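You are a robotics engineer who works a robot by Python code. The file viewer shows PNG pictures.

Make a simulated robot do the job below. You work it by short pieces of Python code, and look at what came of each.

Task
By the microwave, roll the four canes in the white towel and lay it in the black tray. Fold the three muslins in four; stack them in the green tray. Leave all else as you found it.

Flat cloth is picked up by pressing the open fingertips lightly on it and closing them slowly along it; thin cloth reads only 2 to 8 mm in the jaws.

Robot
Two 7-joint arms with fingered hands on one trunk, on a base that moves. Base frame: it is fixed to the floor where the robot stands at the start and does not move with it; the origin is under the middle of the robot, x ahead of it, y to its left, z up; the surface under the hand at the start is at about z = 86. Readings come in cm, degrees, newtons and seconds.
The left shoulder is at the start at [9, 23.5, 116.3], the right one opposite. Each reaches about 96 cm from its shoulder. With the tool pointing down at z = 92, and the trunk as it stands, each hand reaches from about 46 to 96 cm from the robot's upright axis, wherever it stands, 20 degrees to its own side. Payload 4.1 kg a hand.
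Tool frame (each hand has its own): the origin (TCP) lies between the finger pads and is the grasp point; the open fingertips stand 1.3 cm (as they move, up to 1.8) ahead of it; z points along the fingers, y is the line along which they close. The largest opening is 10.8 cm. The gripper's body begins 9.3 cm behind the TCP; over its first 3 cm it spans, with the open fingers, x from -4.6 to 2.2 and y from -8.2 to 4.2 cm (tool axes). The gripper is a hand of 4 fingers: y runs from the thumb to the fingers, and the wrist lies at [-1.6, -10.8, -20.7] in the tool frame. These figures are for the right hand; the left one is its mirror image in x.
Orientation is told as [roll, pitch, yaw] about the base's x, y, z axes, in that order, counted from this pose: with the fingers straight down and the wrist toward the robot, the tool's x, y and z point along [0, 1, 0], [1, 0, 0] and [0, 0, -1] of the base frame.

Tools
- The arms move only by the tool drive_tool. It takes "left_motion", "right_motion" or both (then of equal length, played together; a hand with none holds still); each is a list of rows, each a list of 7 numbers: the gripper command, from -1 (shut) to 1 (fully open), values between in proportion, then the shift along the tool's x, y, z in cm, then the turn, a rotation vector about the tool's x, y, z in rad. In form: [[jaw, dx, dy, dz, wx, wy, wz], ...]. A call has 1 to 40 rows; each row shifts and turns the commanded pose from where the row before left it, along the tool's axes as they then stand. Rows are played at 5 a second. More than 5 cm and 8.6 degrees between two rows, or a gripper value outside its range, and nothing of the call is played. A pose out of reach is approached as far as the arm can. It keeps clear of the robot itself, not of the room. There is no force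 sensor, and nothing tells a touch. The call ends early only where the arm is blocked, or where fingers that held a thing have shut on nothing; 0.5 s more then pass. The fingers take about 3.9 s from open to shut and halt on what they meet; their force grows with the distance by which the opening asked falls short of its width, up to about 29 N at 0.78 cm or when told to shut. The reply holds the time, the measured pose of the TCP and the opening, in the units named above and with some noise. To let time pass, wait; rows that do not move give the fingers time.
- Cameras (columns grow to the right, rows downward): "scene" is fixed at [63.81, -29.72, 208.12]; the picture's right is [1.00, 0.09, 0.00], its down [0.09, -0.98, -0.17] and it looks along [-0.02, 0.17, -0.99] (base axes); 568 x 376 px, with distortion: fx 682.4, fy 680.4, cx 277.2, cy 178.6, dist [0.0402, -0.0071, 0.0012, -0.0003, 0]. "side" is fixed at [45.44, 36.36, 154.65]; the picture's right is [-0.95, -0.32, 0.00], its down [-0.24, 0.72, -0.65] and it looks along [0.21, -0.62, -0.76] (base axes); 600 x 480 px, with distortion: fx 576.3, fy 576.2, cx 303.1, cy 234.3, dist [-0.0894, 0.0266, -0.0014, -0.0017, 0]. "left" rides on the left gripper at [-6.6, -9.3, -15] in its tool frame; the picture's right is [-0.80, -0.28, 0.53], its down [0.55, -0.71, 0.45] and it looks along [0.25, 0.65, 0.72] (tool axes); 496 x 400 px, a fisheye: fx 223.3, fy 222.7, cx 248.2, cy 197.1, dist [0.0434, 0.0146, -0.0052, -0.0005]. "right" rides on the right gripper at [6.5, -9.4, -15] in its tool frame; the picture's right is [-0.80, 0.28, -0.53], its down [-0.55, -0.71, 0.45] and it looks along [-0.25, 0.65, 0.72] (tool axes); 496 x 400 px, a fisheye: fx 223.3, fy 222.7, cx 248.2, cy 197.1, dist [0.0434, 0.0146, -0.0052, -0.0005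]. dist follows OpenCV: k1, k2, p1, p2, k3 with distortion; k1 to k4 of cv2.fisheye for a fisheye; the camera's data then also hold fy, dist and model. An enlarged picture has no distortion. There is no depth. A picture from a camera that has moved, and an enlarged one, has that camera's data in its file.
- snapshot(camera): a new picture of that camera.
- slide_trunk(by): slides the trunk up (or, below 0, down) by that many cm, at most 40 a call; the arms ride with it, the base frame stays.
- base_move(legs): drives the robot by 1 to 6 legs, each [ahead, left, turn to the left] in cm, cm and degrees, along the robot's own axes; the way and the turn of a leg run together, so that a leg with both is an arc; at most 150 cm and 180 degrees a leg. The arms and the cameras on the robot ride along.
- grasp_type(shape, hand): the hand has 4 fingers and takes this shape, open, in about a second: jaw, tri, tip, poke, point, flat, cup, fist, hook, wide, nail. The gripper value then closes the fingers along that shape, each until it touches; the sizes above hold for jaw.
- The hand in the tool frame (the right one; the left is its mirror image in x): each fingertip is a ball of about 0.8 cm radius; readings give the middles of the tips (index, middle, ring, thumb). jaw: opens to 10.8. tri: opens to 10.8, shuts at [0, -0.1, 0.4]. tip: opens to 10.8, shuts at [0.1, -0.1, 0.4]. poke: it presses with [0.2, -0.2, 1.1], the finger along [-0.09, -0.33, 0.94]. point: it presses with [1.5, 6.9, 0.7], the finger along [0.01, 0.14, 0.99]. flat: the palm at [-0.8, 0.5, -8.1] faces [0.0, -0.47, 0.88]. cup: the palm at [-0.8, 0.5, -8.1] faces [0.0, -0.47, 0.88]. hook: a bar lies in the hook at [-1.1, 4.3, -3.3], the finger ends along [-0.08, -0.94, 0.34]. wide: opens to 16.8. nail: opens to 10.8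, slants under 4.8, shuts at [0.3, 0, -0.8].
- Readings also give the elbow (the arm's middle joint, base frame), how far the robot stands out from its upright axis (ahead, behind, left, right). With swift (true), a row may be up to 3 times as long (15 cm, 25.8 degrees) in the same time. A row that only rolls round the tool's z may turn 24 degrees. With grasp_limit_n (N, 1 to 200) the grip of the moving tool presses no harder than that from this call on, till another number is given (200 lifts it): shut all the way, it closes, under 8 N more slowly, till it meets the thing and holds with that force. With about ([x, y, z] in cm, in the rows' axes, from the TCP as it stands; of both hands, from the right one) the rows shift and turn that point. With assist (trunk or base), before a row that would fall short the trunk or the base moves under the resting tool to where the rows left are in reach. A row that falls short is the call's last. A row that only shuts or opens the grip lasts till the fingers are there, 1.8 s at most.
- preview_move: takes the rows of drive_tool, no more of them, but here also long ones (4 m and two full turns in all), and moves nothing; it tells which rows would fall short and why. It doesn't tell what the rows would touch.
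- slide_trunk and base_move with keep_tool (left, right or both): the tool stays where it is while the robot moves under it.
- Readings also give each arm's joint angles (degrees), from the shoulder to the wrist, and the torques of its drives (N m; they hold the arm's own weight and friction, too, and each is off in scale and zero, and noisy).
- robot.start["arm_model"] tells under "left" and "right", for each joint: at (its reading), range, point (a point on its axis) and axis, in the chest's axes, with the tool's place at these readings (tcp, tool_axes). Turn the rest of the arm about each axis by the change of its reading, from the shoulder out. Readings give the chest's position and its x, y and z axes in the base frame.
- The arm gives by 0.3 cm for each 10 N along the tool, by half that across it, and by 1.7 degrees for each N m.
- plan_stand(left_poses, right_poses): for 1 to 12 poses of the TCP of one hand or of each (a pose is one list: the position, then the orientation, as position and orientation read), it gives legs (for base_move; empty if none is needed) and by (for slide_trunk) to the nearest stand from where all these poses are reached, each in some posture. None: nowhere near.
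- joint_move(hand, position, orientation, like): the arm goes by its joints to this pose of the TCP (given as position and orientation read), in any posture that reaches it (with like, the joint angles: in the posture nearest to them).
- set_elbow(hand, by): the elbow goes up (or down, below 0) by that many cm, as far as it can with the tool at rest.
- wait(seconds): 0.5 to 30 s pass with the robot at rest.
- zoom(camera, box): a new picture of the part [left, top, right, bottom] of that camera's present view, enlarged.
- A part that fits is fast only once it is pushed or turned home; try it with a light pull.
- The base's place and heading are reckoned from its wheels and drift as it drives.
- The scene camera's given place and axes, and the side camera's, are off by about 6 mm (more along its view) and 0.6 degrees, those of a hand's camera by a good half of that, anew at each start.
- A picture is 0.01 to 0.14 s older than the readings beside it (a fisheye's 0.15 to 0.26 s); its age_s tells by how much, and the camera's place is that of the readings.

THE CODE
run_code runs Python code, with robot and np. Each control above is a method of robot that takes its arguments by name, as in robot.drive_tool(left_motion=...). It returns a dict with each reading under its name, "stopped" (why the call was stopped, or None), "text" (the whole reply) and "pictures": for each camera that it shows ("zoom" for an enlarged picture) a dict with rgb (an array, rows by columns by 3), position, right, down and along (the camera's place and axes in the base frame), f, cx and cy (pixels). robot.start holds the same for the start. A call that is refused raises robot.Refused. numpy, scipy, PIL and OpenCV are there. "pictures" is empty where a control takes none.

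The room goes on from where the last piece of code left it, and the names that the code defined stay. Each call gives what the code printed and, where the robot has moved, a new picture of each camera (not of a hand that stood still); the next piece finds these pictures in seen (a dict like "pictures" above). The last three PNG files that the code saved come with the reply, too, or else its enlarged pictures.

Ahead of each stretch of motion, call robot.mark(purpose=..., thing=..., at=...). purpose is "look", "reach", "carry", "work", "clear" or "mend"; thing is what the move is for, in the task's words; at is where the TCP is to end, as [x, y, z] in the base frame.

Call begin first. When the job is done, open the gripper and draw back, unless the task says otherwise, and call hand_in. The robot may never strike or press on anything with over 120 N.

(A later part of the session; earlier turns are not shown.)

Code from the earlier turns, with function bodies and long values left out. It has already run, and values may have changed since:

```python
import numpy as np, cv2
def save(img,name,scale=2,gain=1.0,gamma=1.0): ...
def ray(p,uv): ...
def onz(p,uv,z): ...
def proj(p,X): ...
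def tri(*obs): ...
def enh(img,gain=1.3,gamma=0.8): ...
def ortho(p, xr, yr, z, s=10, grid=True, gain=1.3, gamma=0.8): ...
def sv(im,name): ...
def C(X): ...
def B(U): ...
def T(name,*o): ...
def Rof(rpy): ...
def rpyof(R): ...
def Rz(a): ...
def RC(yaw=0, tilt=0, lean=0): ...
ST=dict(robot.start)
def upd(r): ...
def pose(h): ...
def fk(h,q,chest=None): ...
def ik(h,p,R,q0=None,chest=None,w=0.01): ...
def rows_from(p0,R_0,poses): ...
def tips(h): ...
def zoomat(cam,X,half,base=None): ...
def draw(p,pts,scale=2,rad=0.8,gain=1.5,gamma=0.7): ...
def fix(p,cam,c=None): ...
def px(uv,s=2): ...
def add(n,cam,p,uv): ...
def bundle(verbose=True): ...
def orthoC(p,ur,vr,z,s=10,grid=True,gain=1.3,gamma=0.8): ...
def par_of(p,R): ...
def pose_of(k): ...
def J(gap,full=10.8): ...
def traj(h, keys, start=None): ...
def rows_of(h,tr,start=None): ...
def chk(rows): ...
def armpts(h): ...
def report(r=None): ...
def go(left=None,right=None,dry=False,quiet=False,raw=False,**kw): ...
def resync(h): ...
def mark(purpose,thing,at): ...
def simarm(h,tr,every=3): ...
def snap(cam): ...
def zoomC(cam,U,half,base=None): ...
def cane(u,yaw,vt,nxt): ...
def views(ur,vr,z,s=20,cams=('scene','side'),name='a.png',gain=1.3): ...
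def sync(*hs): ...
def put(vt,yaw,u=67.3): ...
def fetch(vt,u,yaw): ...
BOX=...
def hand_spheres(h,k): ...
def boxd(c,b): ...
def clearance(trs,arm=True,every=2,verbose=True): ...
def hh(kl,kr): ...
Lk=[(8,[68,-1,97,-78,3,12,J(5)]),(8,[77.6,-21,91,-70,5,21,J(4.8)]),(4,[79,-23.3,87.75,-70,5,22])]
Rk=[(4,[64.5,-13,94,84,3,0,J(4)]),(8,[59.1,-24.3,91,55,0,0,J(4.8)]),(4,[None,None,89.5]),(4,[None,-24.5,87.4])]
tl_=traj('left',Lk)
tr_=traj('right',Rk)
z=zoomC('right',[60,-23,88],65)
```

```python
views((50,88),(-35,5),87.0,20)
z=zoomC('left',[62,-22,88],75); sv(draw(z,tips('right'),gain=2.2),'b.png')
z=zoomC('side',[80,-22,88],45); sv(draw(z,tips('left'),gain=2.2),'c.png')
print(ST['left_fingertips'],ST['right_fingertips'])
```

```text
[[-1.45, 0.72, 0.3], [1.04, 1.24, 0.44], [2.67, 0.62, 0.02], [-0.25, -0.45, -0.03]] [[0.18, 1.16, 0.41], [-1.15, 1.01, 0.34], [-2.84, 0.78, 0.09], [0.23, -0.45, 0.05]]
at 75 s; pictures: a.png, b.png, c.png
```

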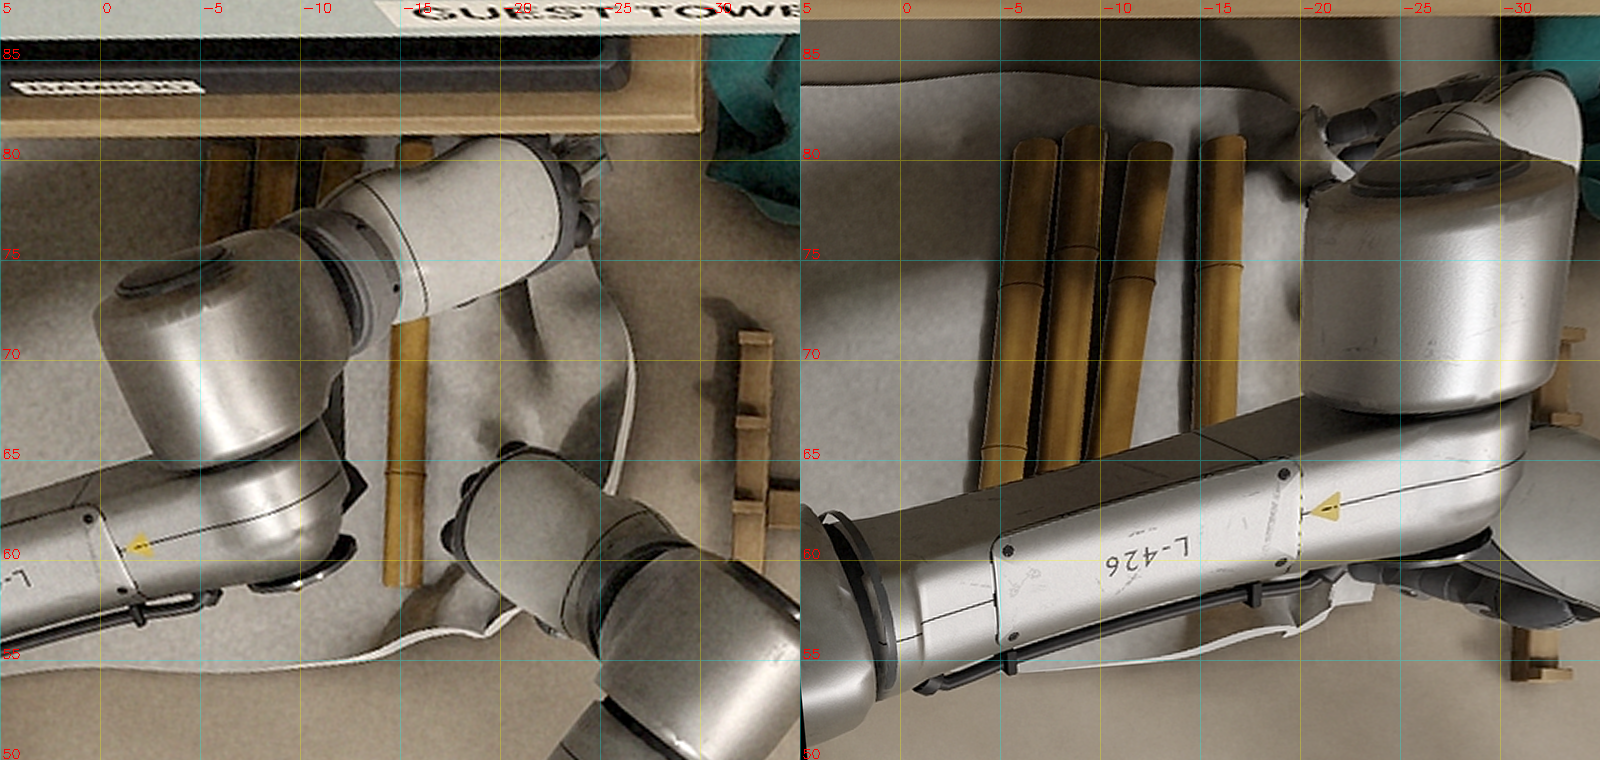

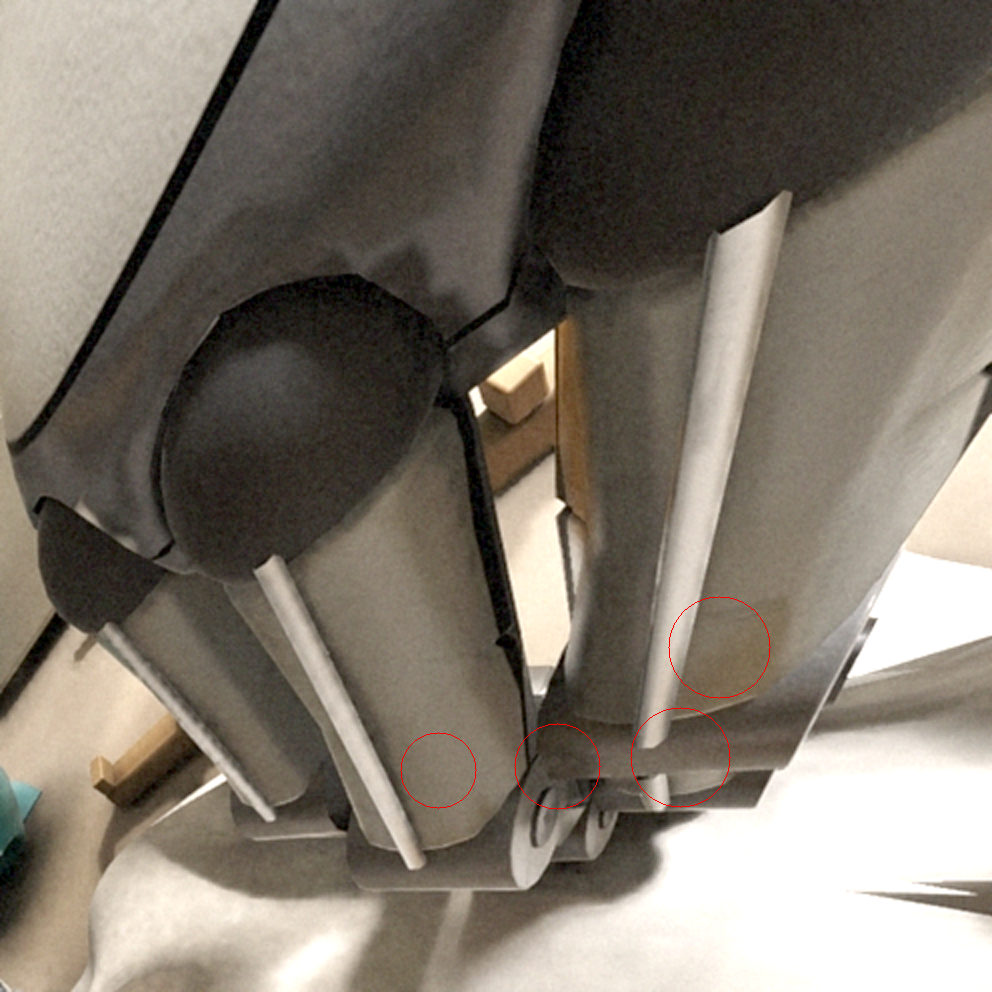

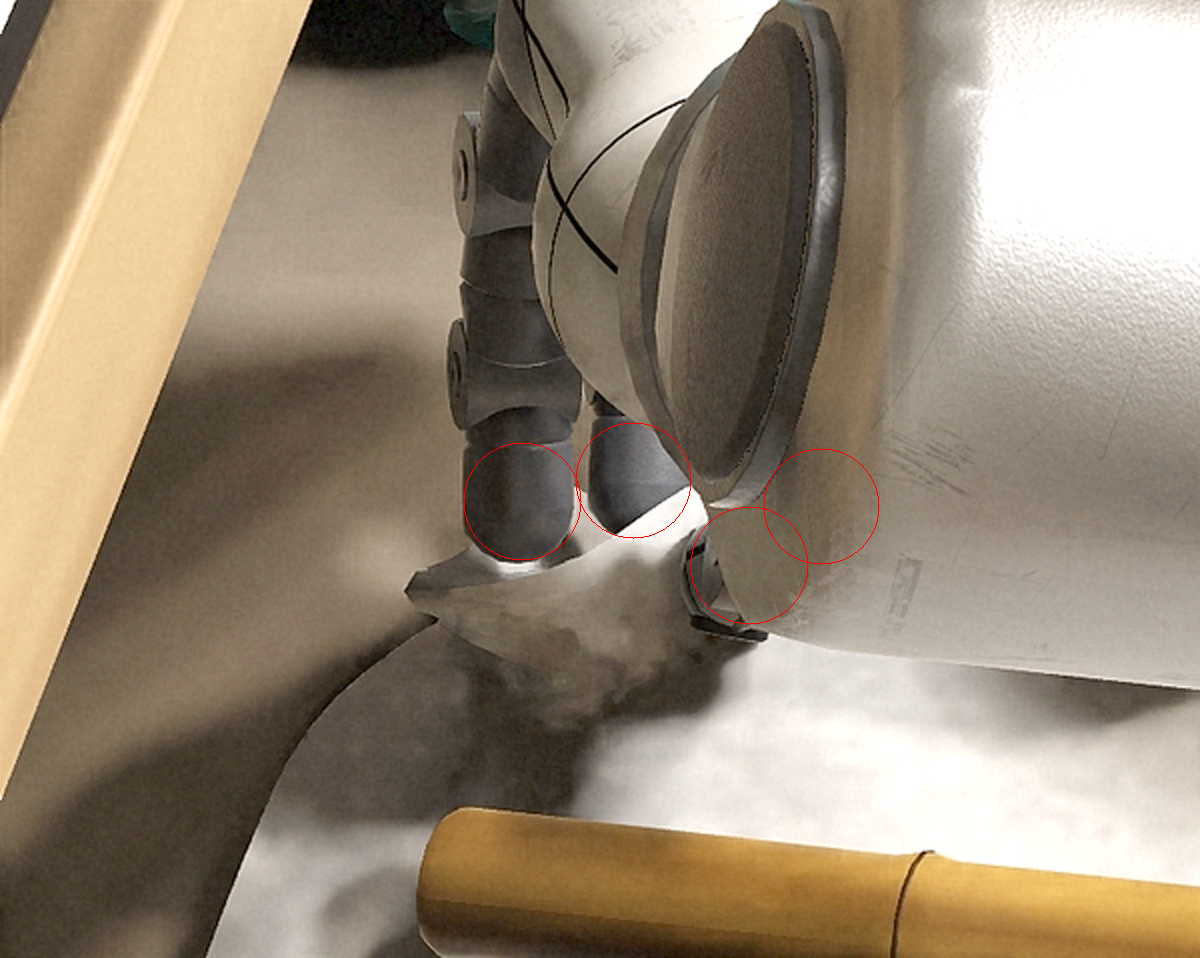

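```python
mark('work','white towel',[60.2,-21.8,90.3])
go(left=[(5,[78.2,-20.8,90.8,-70,9,22])],right=[(5,[60,-21.8,90.3])])
print(ST['left_fingertips'],ST['right_fingertips'])
z=zoomC('left',[76,-21,90],85); sv(draw(z,tips('left'),gain=1.6),'a.png')
z=zoomC('right',[60,-22,90],85); sv(draw(z,tips('right'),gain=1.8),'b.png')
```

```text
t 77.3 wall 18.7 stopped None
left [ 78.1 -20.8  90.7 -70.    8.6  21.9] err [-0.07  0.05 -0.07  0.   -0.4  -0.1 ] gap 0.19 elbow [ 51.  20. 104.] q [66.1, 26.7, -59.0, 81.7, 41.4, -52.5, 8.4]
right [ 60.  -21.8  90.3  55.    1.6   0.2] err [ 0.01 -0.   -0.02  0.   -0.2   0.2 ] gap 0.24 elbow [ 27. -52. 105.] q [57.6, 46.5, -50.6, 109.6, 76.3, -63.6, -1.3]
[[-0.88, 1.19, 0.5], [0.87, 1.05, 0.48], [2.73, 0.28, 0.01], [-0.22, -0.24, 0.15]] [[0.76, 0.76, 0.4], [-1.04, 0.99, 0.41], [-2.86, 0.34, -0.03], [0.27, -0.13, -0.02]]
at 77 s; pictures: scene, right, left, side, a.png, b.png
```

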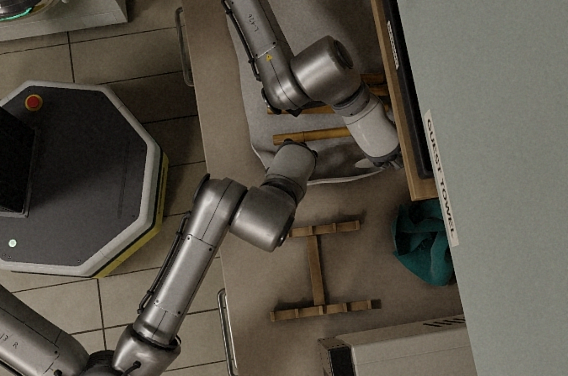

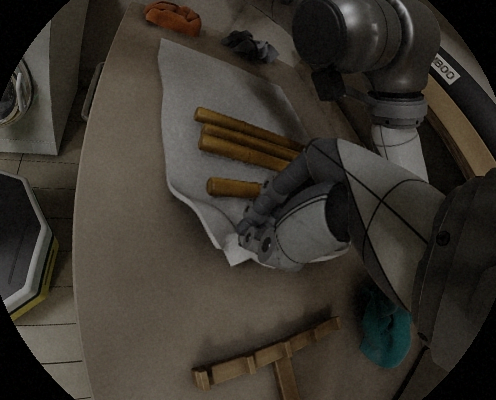

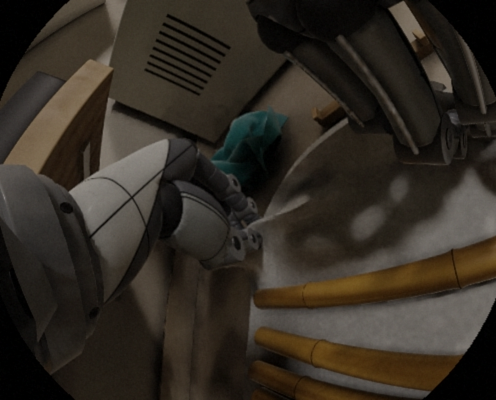

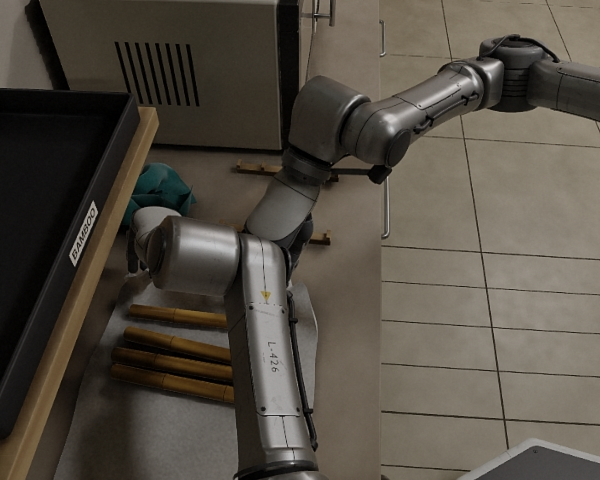

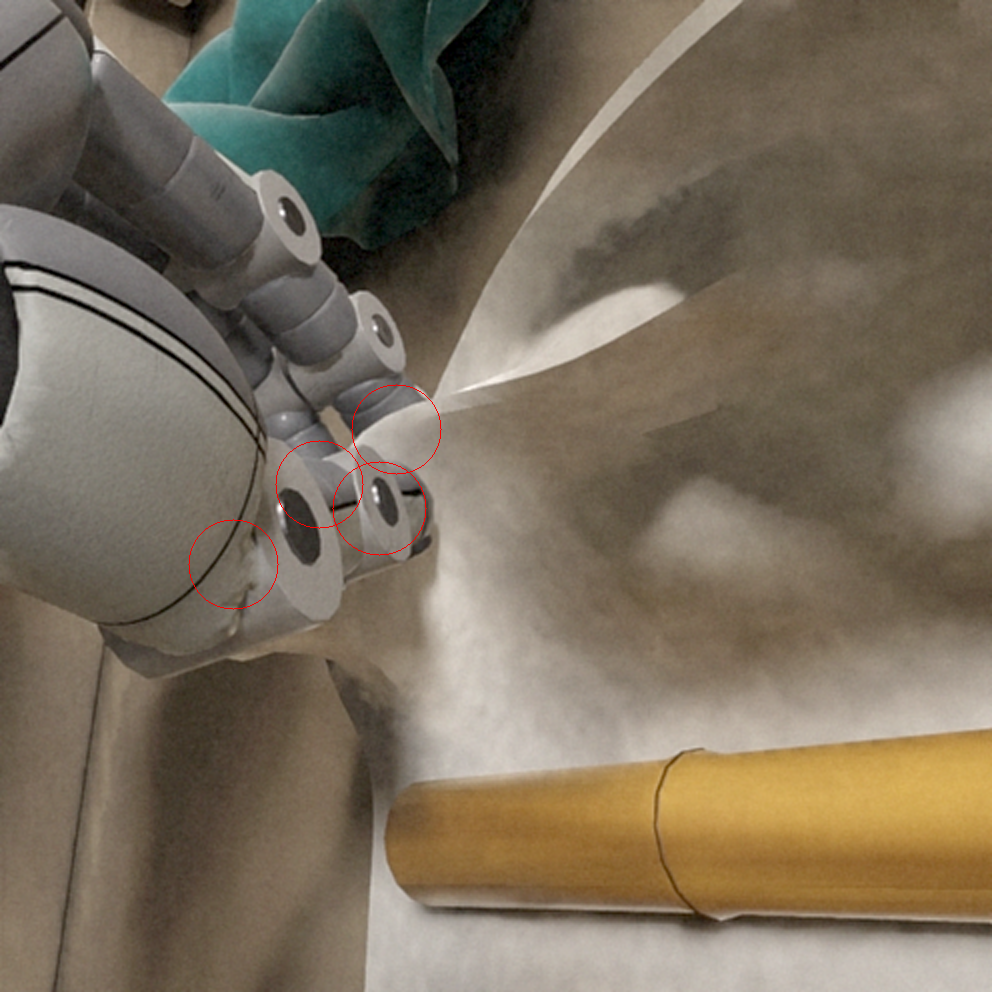

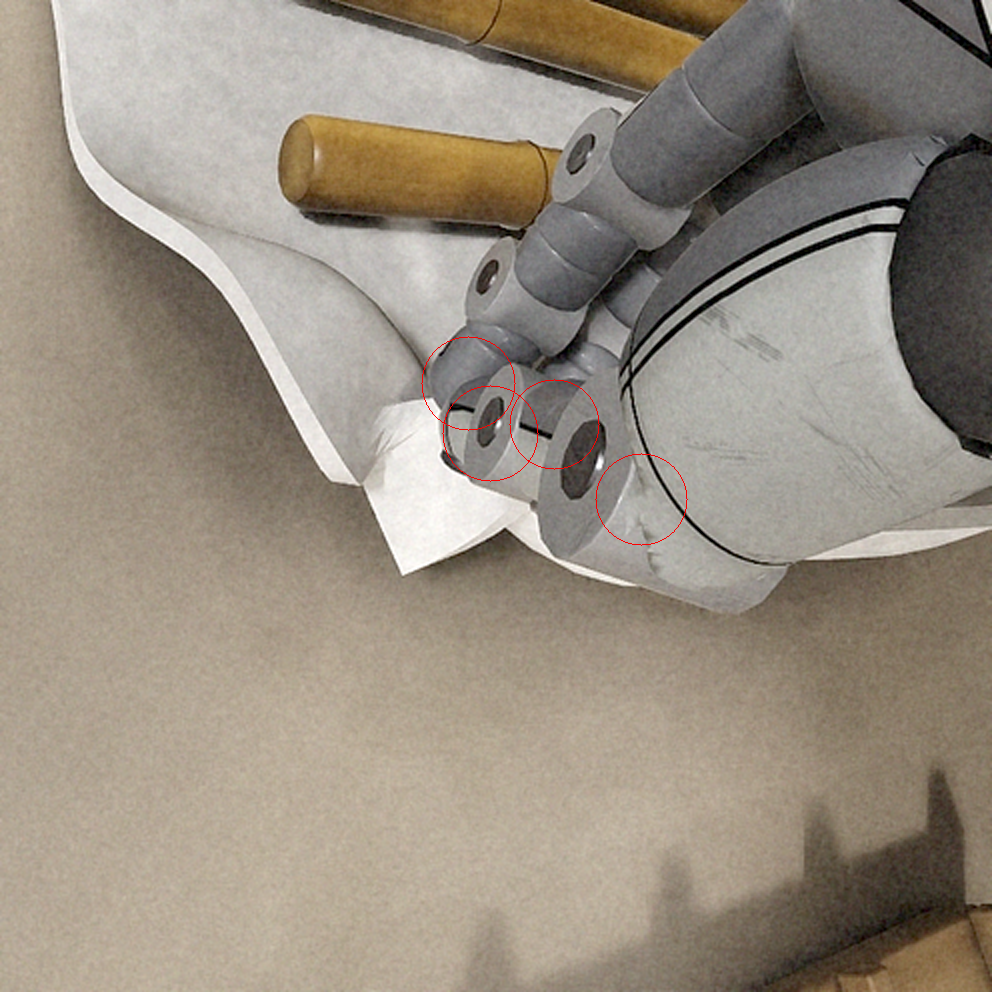

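```python
sync('left','right')
BOX['orange']=([49,24,86],[64,37,91]); BOX['grey']=([69,23,86],[88,37,91]); BOX['teal']=([76,-47,86],[93,-30,91])
Lk=[(5,[78.4,-17.5,92.6,-73,20,18]),(6,[78.8,-11.8,90.8,-78,34,10])]
Rk=[(5,[59.3,-16.8,93.2,62,-6,0]),(6,[59.0,-10.0,90.5,70,-14,0])]
tl_=traj('left',Lk); tr_=traj('right',Rk)
clearance({'left':tl_,'right':tr_},every=1); simarm('left',tl_,5); simarm('right',tr_,5)
```

```text
close: {('left', 'shelf'): (0.6, 8, 9), ('left', 'btray'): (2.4, 6, 9)} hands (2.2, 1, (np.int64(10), np.int64(4)))
0 [ 78. -21.  91. -70.   9.  22.] e 0.0 wrist [ 68. -10. 109.] elbow [ 51.  20. 104.] [ 66.  27. -59.  81.  42. -51.   8.]
5 [ 78. -17.  92. -74.  23.  17.] e 0.0 wrist [ 69.  -1. 107.] elbow [ 50.  27. 102.] [ 59.  35. -53.  88.  51. -38.   1.]
10 [ 79. -12.  91. -78.  34.  10.] e 0.0 wrist [ 73.   8. 102.] elbow [47. 31. 99.] [ 51.  38. -40.  86.  83. -33. -32.]
0 [ 60. -21.  91.  56.   1.   0.] e 0.0 wrist [ 55. -32. 111.] elbow [ 28. -52. 105.] [ 58.  46. -51. 109.  77. -64.  -2.]
5 [ 59. -16.  93.  64.  -8.   0.] e 0.0 wrist [ 57. -23. 115.] elbow [ 33. -47. 108.] [ 68.  39. -55. 106.  81. -74.  -2.]
10 [ 59. -10.  90.  70. -14.   0.] e 0.0 wrist [ 59. -16. 113.] elbow [ 37. -42. 108.] [ 72.  30. -61. 100.  80. -77.  -3.]
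at 77 s; pictures: none, as the robot has not moved
```

```python
Lk=[(5,[78.4,-17.5,92.4,-70,20,20]),(6,[78.8,-11.8,90.8,-72,34,16])]
clearance({'left':traj('left',Lk),'right':tr_},every=1)
mark('work','white towel',[59.0,-10.0,90.5])
go(left=Lk,right=Rk)
views((50,88),(-30,8),88.0,20)
z=zoomC('left',[72,-13,89],110); sv(draw(z,tips('left'),gain=1.6),'b.png')
z=zoomC('right',[62,-12,89],100); sv(draw(z,tips('right'),gain=1.8),'c.png')
```

```text
close: {('left', 'shelf'): (2.0, 3, 2), ('left', 'btray'): (3.9, 0, 9), ('left', 'orange'): (1.3, 8, 12)} hands (1.4, 3, (np.int64(10), np.int64(4)))
t 80.0 wall 24.2 stopped None
left [ 78.8 -11.7  90.8 -72.2  34.5  16.3] err [-0.03  0.11  0.   -0.2   0.5   0.3 ] gap 0.14 elbow [46. 33. 98.] q [48.7, 40.5, -49.8, 93.0, 45.5, -23.0, 3.6]
right [ 59.   -9.8  90.5  69.8 -13.9   0. ] err [ 0.03  0.17  0.   -0.2   0.1   0.  ] gap 0.22 elbow [ 37. -42. 108.] q [72.2, 30.2, -61.1, 101.1, 79.7, -76.6, -2.4]
at 80 s; pictures: scene, right, left, side, a.png, b.png, c.png
```

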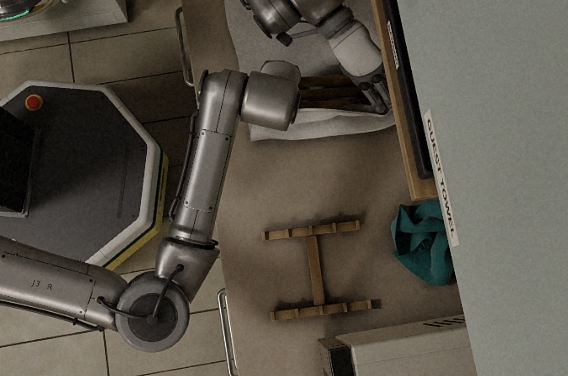

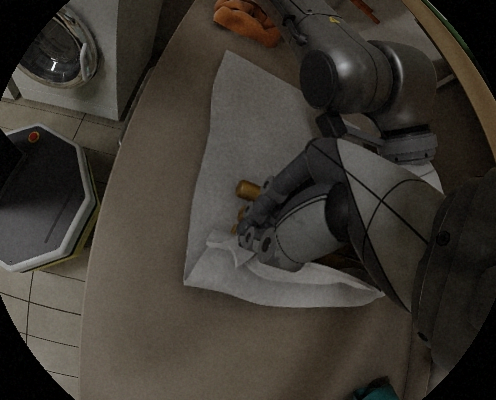

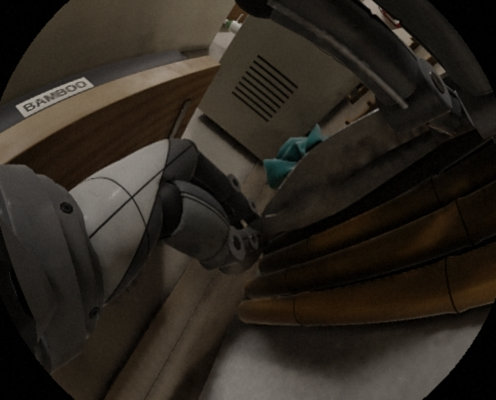

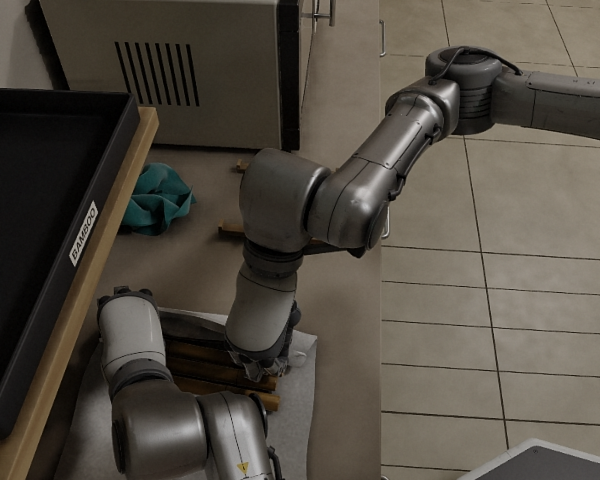

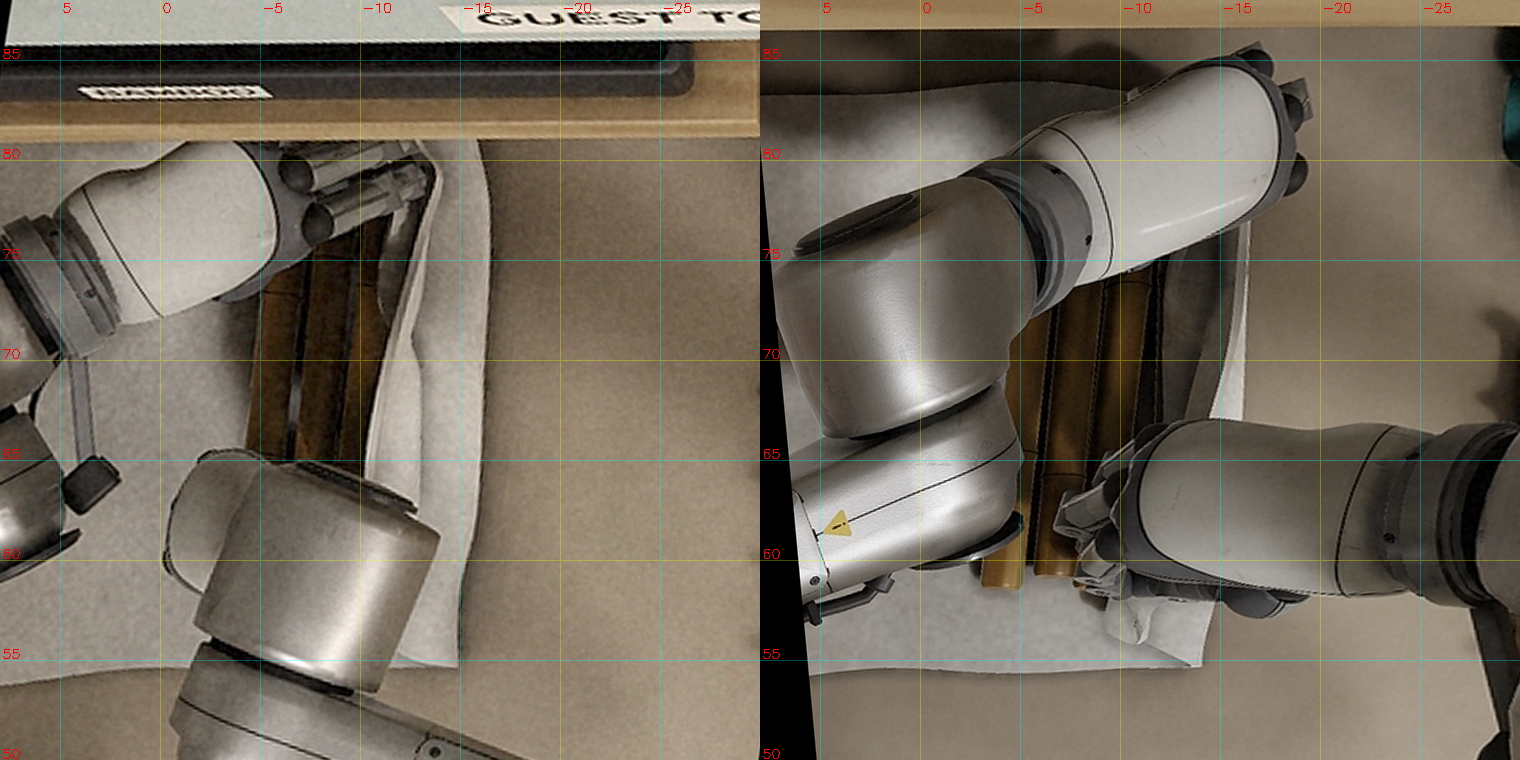

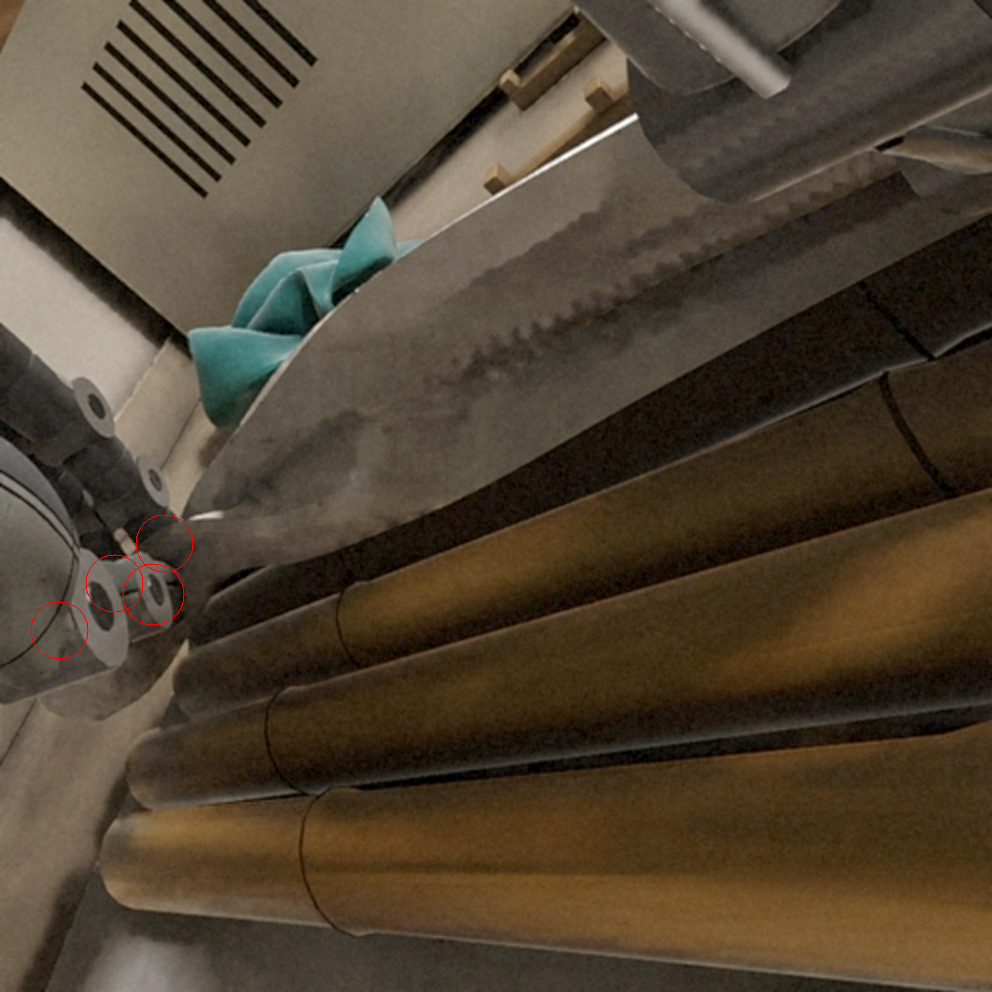

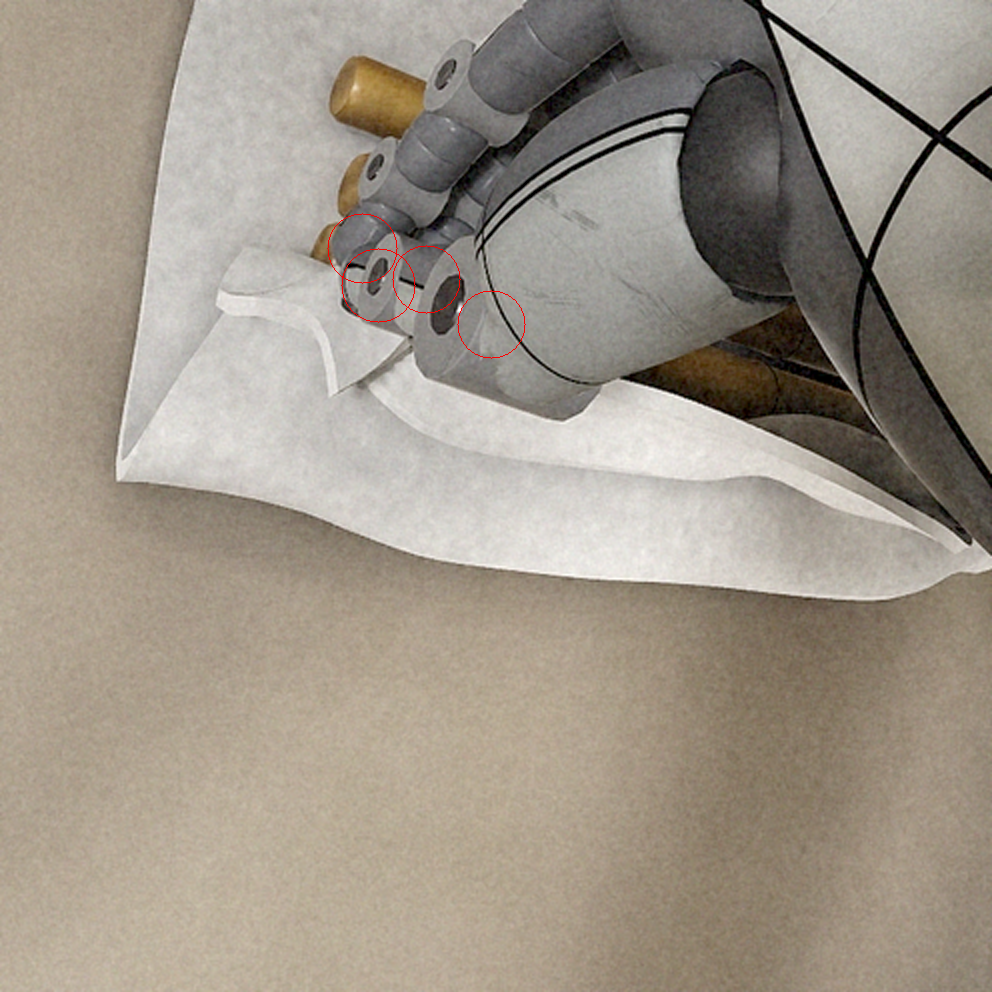

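```python
sync('left','right')
Lk=[(9,[79.2,-5.0,90.2,-76,38,14])]
Rk=[(9,[58.6,-4.3,90.2,78,-32,0])]
clearance({'left':traj('left',Lk),'right':traj('right',Rk)},every=1); simarm('left',traj('left',Lk),4); simarm('right',traj('right',Rk),4)
```

```text
close: {('left', 'shelf'): (3.8, 6, 9), ('left', 'orange'): (1.4, 0, 12)} hands (2.8, 3, (np.int64(10), np.int64(0)))
0 [ 79. -11.  91. -72.  35.  16.] e 0.0 wrist [ 69.   7. 101.] elbow [46. 33. 98.] [ 49.  41. -51.  92.  47. -22.   3.]
4 [ 79.  -8.  90. -74.  37.  15.] e 0.0 wrist [ 70.  11. 100.] elbow [ 47.  37. 103.] [ 53.  49. -59.  93.  61. -11.  -3.]
8 [ 79.  -5.  90. -76.  38.  14.] e 0.0 wrist [ 71.  15. 100.] elbow [ 46.  38. 102.] [ 49.  50. -50.  92.  90. -17. -33.]
0 [ 59. -10.  90.  70. -15.   0.] e 0.0 wrist [ 59. -15. 113.] elbow [ 37. -42. 109.] [ 73.  30. -61. 100.  80. -77.  -3.]
4 [ 59.  -7.  90.  75. -24.   0.] e 0.0 wrist [ 60.  -8. 114.] elbow [ 40. -36. 111.] [ 78.  22. -66.  93.  82. -84.  -4.]
8 [ 59.  -4.  90.  78. -32.   0.] e 0.0 wrist [ 61.  -3. 113.] elbow [ 41. -31. 112.] [ 83.  16. -69.  87.  83. -88.  -6.]
at 80 s; pictures: none, as the robot has not moved
```

```python
mark('work','white towel',[58.6,-4.3,90.2])
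go(left=[(9,[79.2,-5.0,90.2,-70,31,16])],right=[(9,[58.6,-4.3,90.2,78,-30,0])])
views((50,88),(-26,12),88.0,20,gain=1.6)
z=zoomC('left',[72,-7,89],110); sv(draw(z,tips('left'),gain=2.0),'b.png')
z=zoomC('right',[62,-7,89],100); sv(draw(z,tips('right'),gain=1.8),'c.png')
```

```text
t 82.3 wall 21.1 stopped None
left [ 79.2  -4.9  90.4 -70.   31.   15.9] err [-0.04  0.06  0.21 -0.   -0.   -0.1 ] gap 0.14 elbow [ 45.  38. 101.] q [47.7, 48.8, -50.6, 97.0, 50.3, -23.7, 3.1]
right [ 58.6  -4.3  90.2  78.1 -29.9  -0.2] err [ 0.03  0.01  0.04  0.1   0.1  -0.2 ] gap 0.22 elbow [ 41. -32. 112.] q [81.8, 17.0, -68.1, 89.0, 82.3, -87.2, -5.7]
at 82 s; pictures: scene, right, left, side, a.png, b.png, c.png
```

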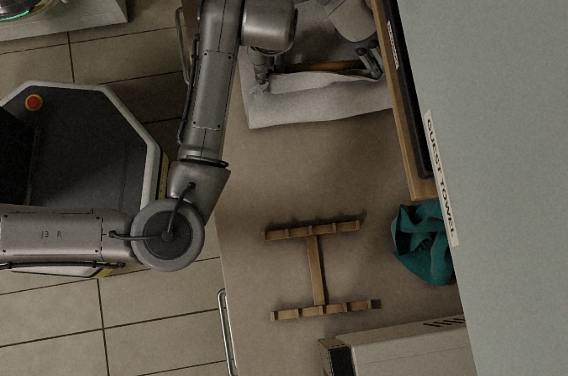

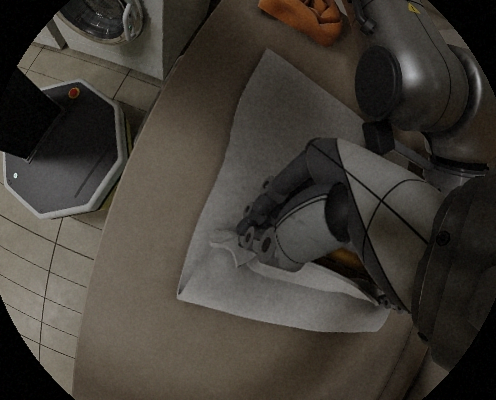

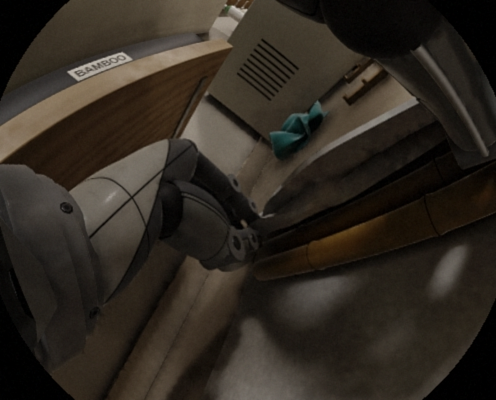

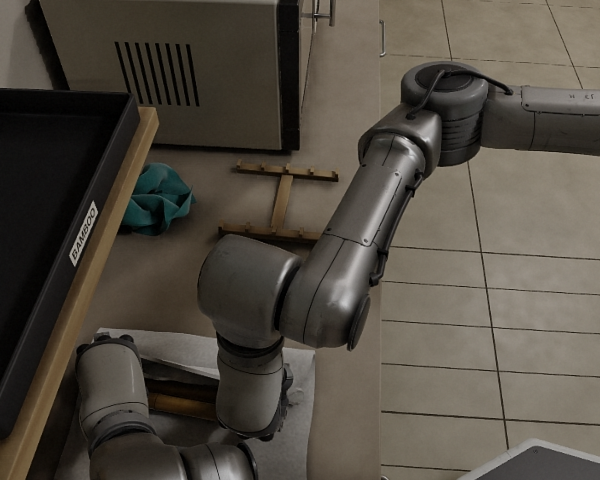

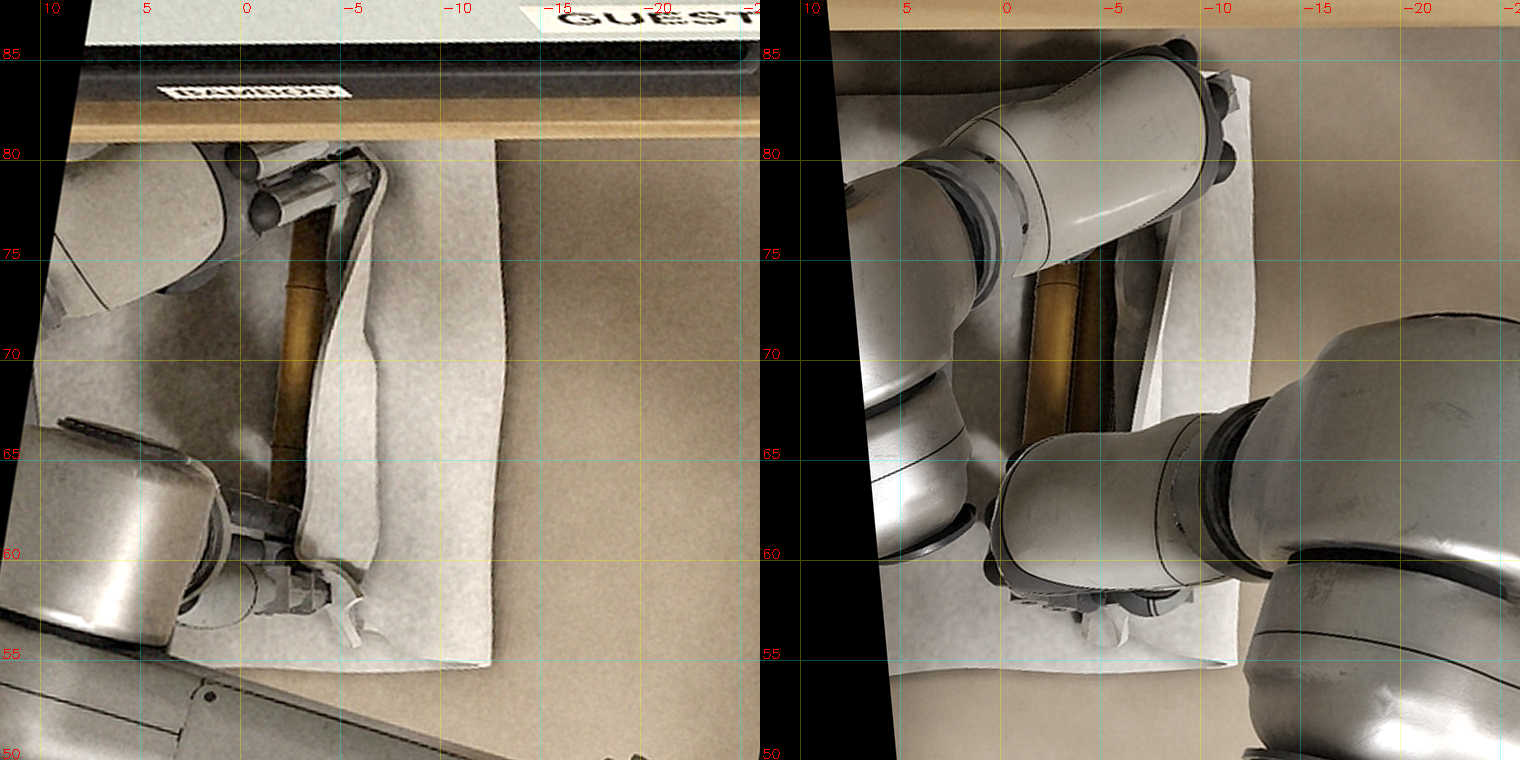

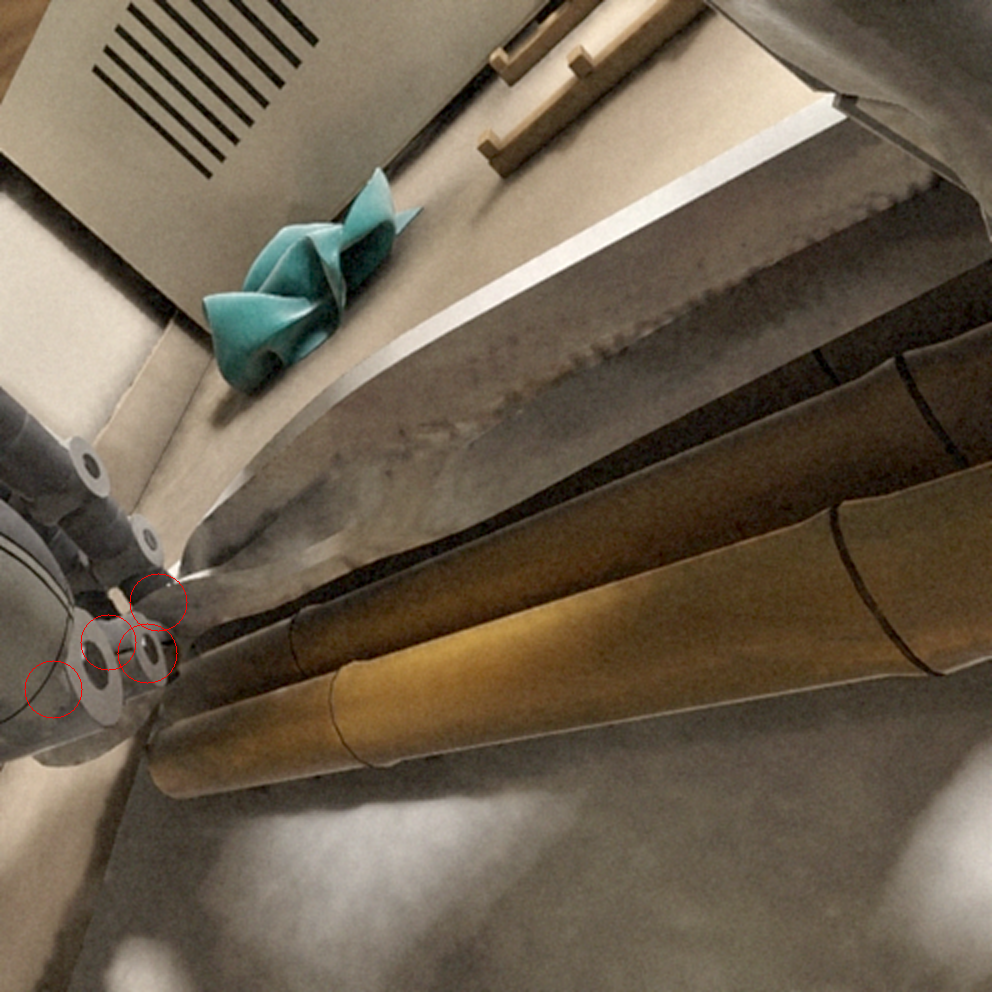

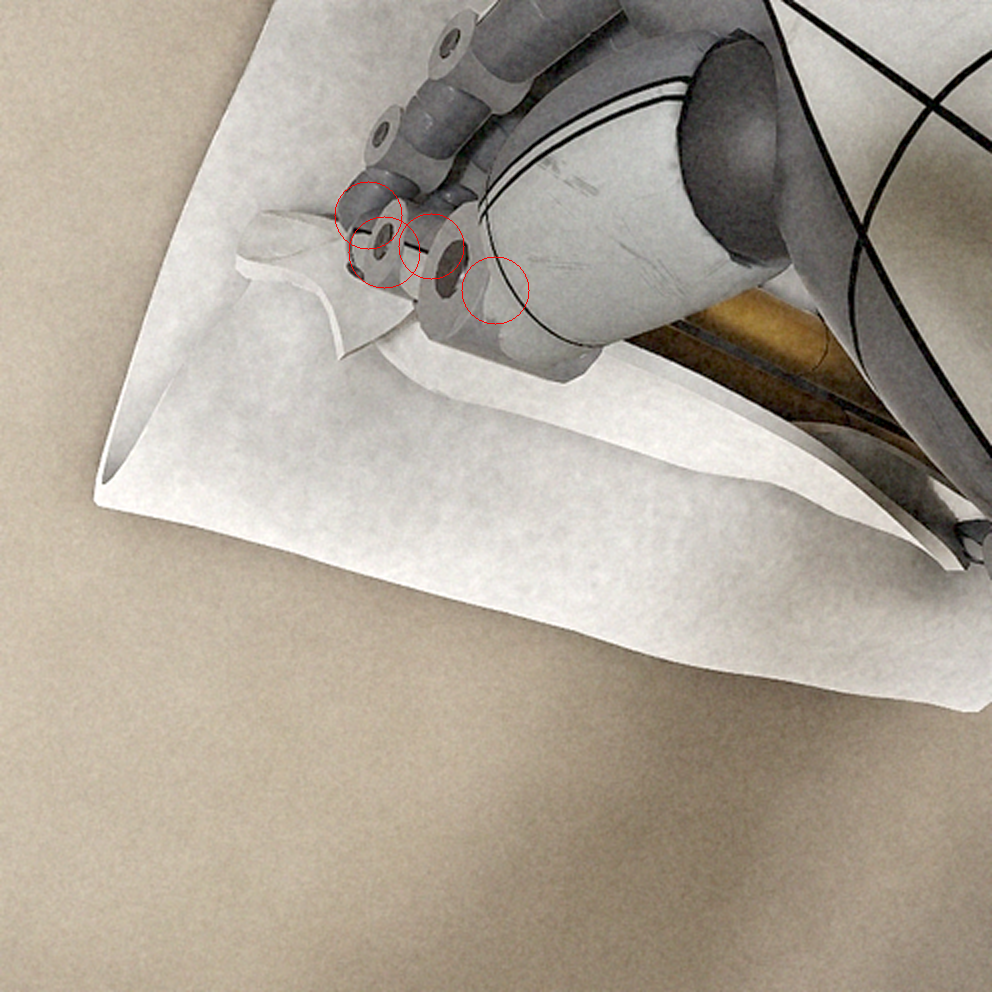

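```python
sync('left','right')
mark('work','white towel',[58.4,-0.4,89.9])
go(left=[(6,[79.4,-0.7,90.0])],right=[(6,[58.4,-0.4,89.9])],quiet=True)
Lk=[(3,[None,None,None,None,None,None,J(1.8)]),(5,[79,3.5,91.5,None,28]),(10,[60,20,101,-45,15,0,J(6)])]
Rk=[(3,[None,None,None,None,None,None,J(1.8)]),(5,[58.4,3.2,91.2,None,-28]),(4,[60,1,96,82,-15,0,J(5)]),(6,[67.5,-4.5,96,90,0,0,1])]
clearance({'left':traj('left',Lk),'right':traj('right',Rk)},every=1)
mark('clear','white towel',[67.5,-4.5,96])
go(left=Lk,right=Rk)
views((50,88),(-22,16),88.0,20,gain=1.6)
z=zoomC('left',[66,-5,88],90); sv(draw(z,tips('right'),gain=1.8),'b.png')
z=zoomC('right',[64,-5,88],100); sv(draw(z,tips('right'),gain=1.8),'c.png')
```

```text
close: {('left', 'shelf'): (2.3, 9, 1), ('right', 'btray'): (2.7, 17, 9)} hands (0.3, 5, (np.int64(10), np.int64(0)))
t 89.9 wall 36.4 stopped None
left [ 6.000e+01  1.970e+01  1.009e+02 -4.480e+01  1.480e+01  1.000e-01] err [-0.01 -0.26 -0.12  0.2  -0.2   0.1 ] gap 5.98 elbow [ 26.  56. 125.] q [30.7, 104.7, -39.7, 138.0, 61.4, -25.4, 39.6]
right [67.4 -4.7 96.  89.9 -0.2  0.1] err [-0.09 -0.16 -0.04 -0.1  -0.2   0.1 ] gap 10.37 elbow [ 40. -34. 111.] q [78.4, 18.2, -49.9, 71.4, 95.7, -78.8, -40.3]
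at 90 s; pictures: scene, right, left, side, a.png, b.png, c.png
```

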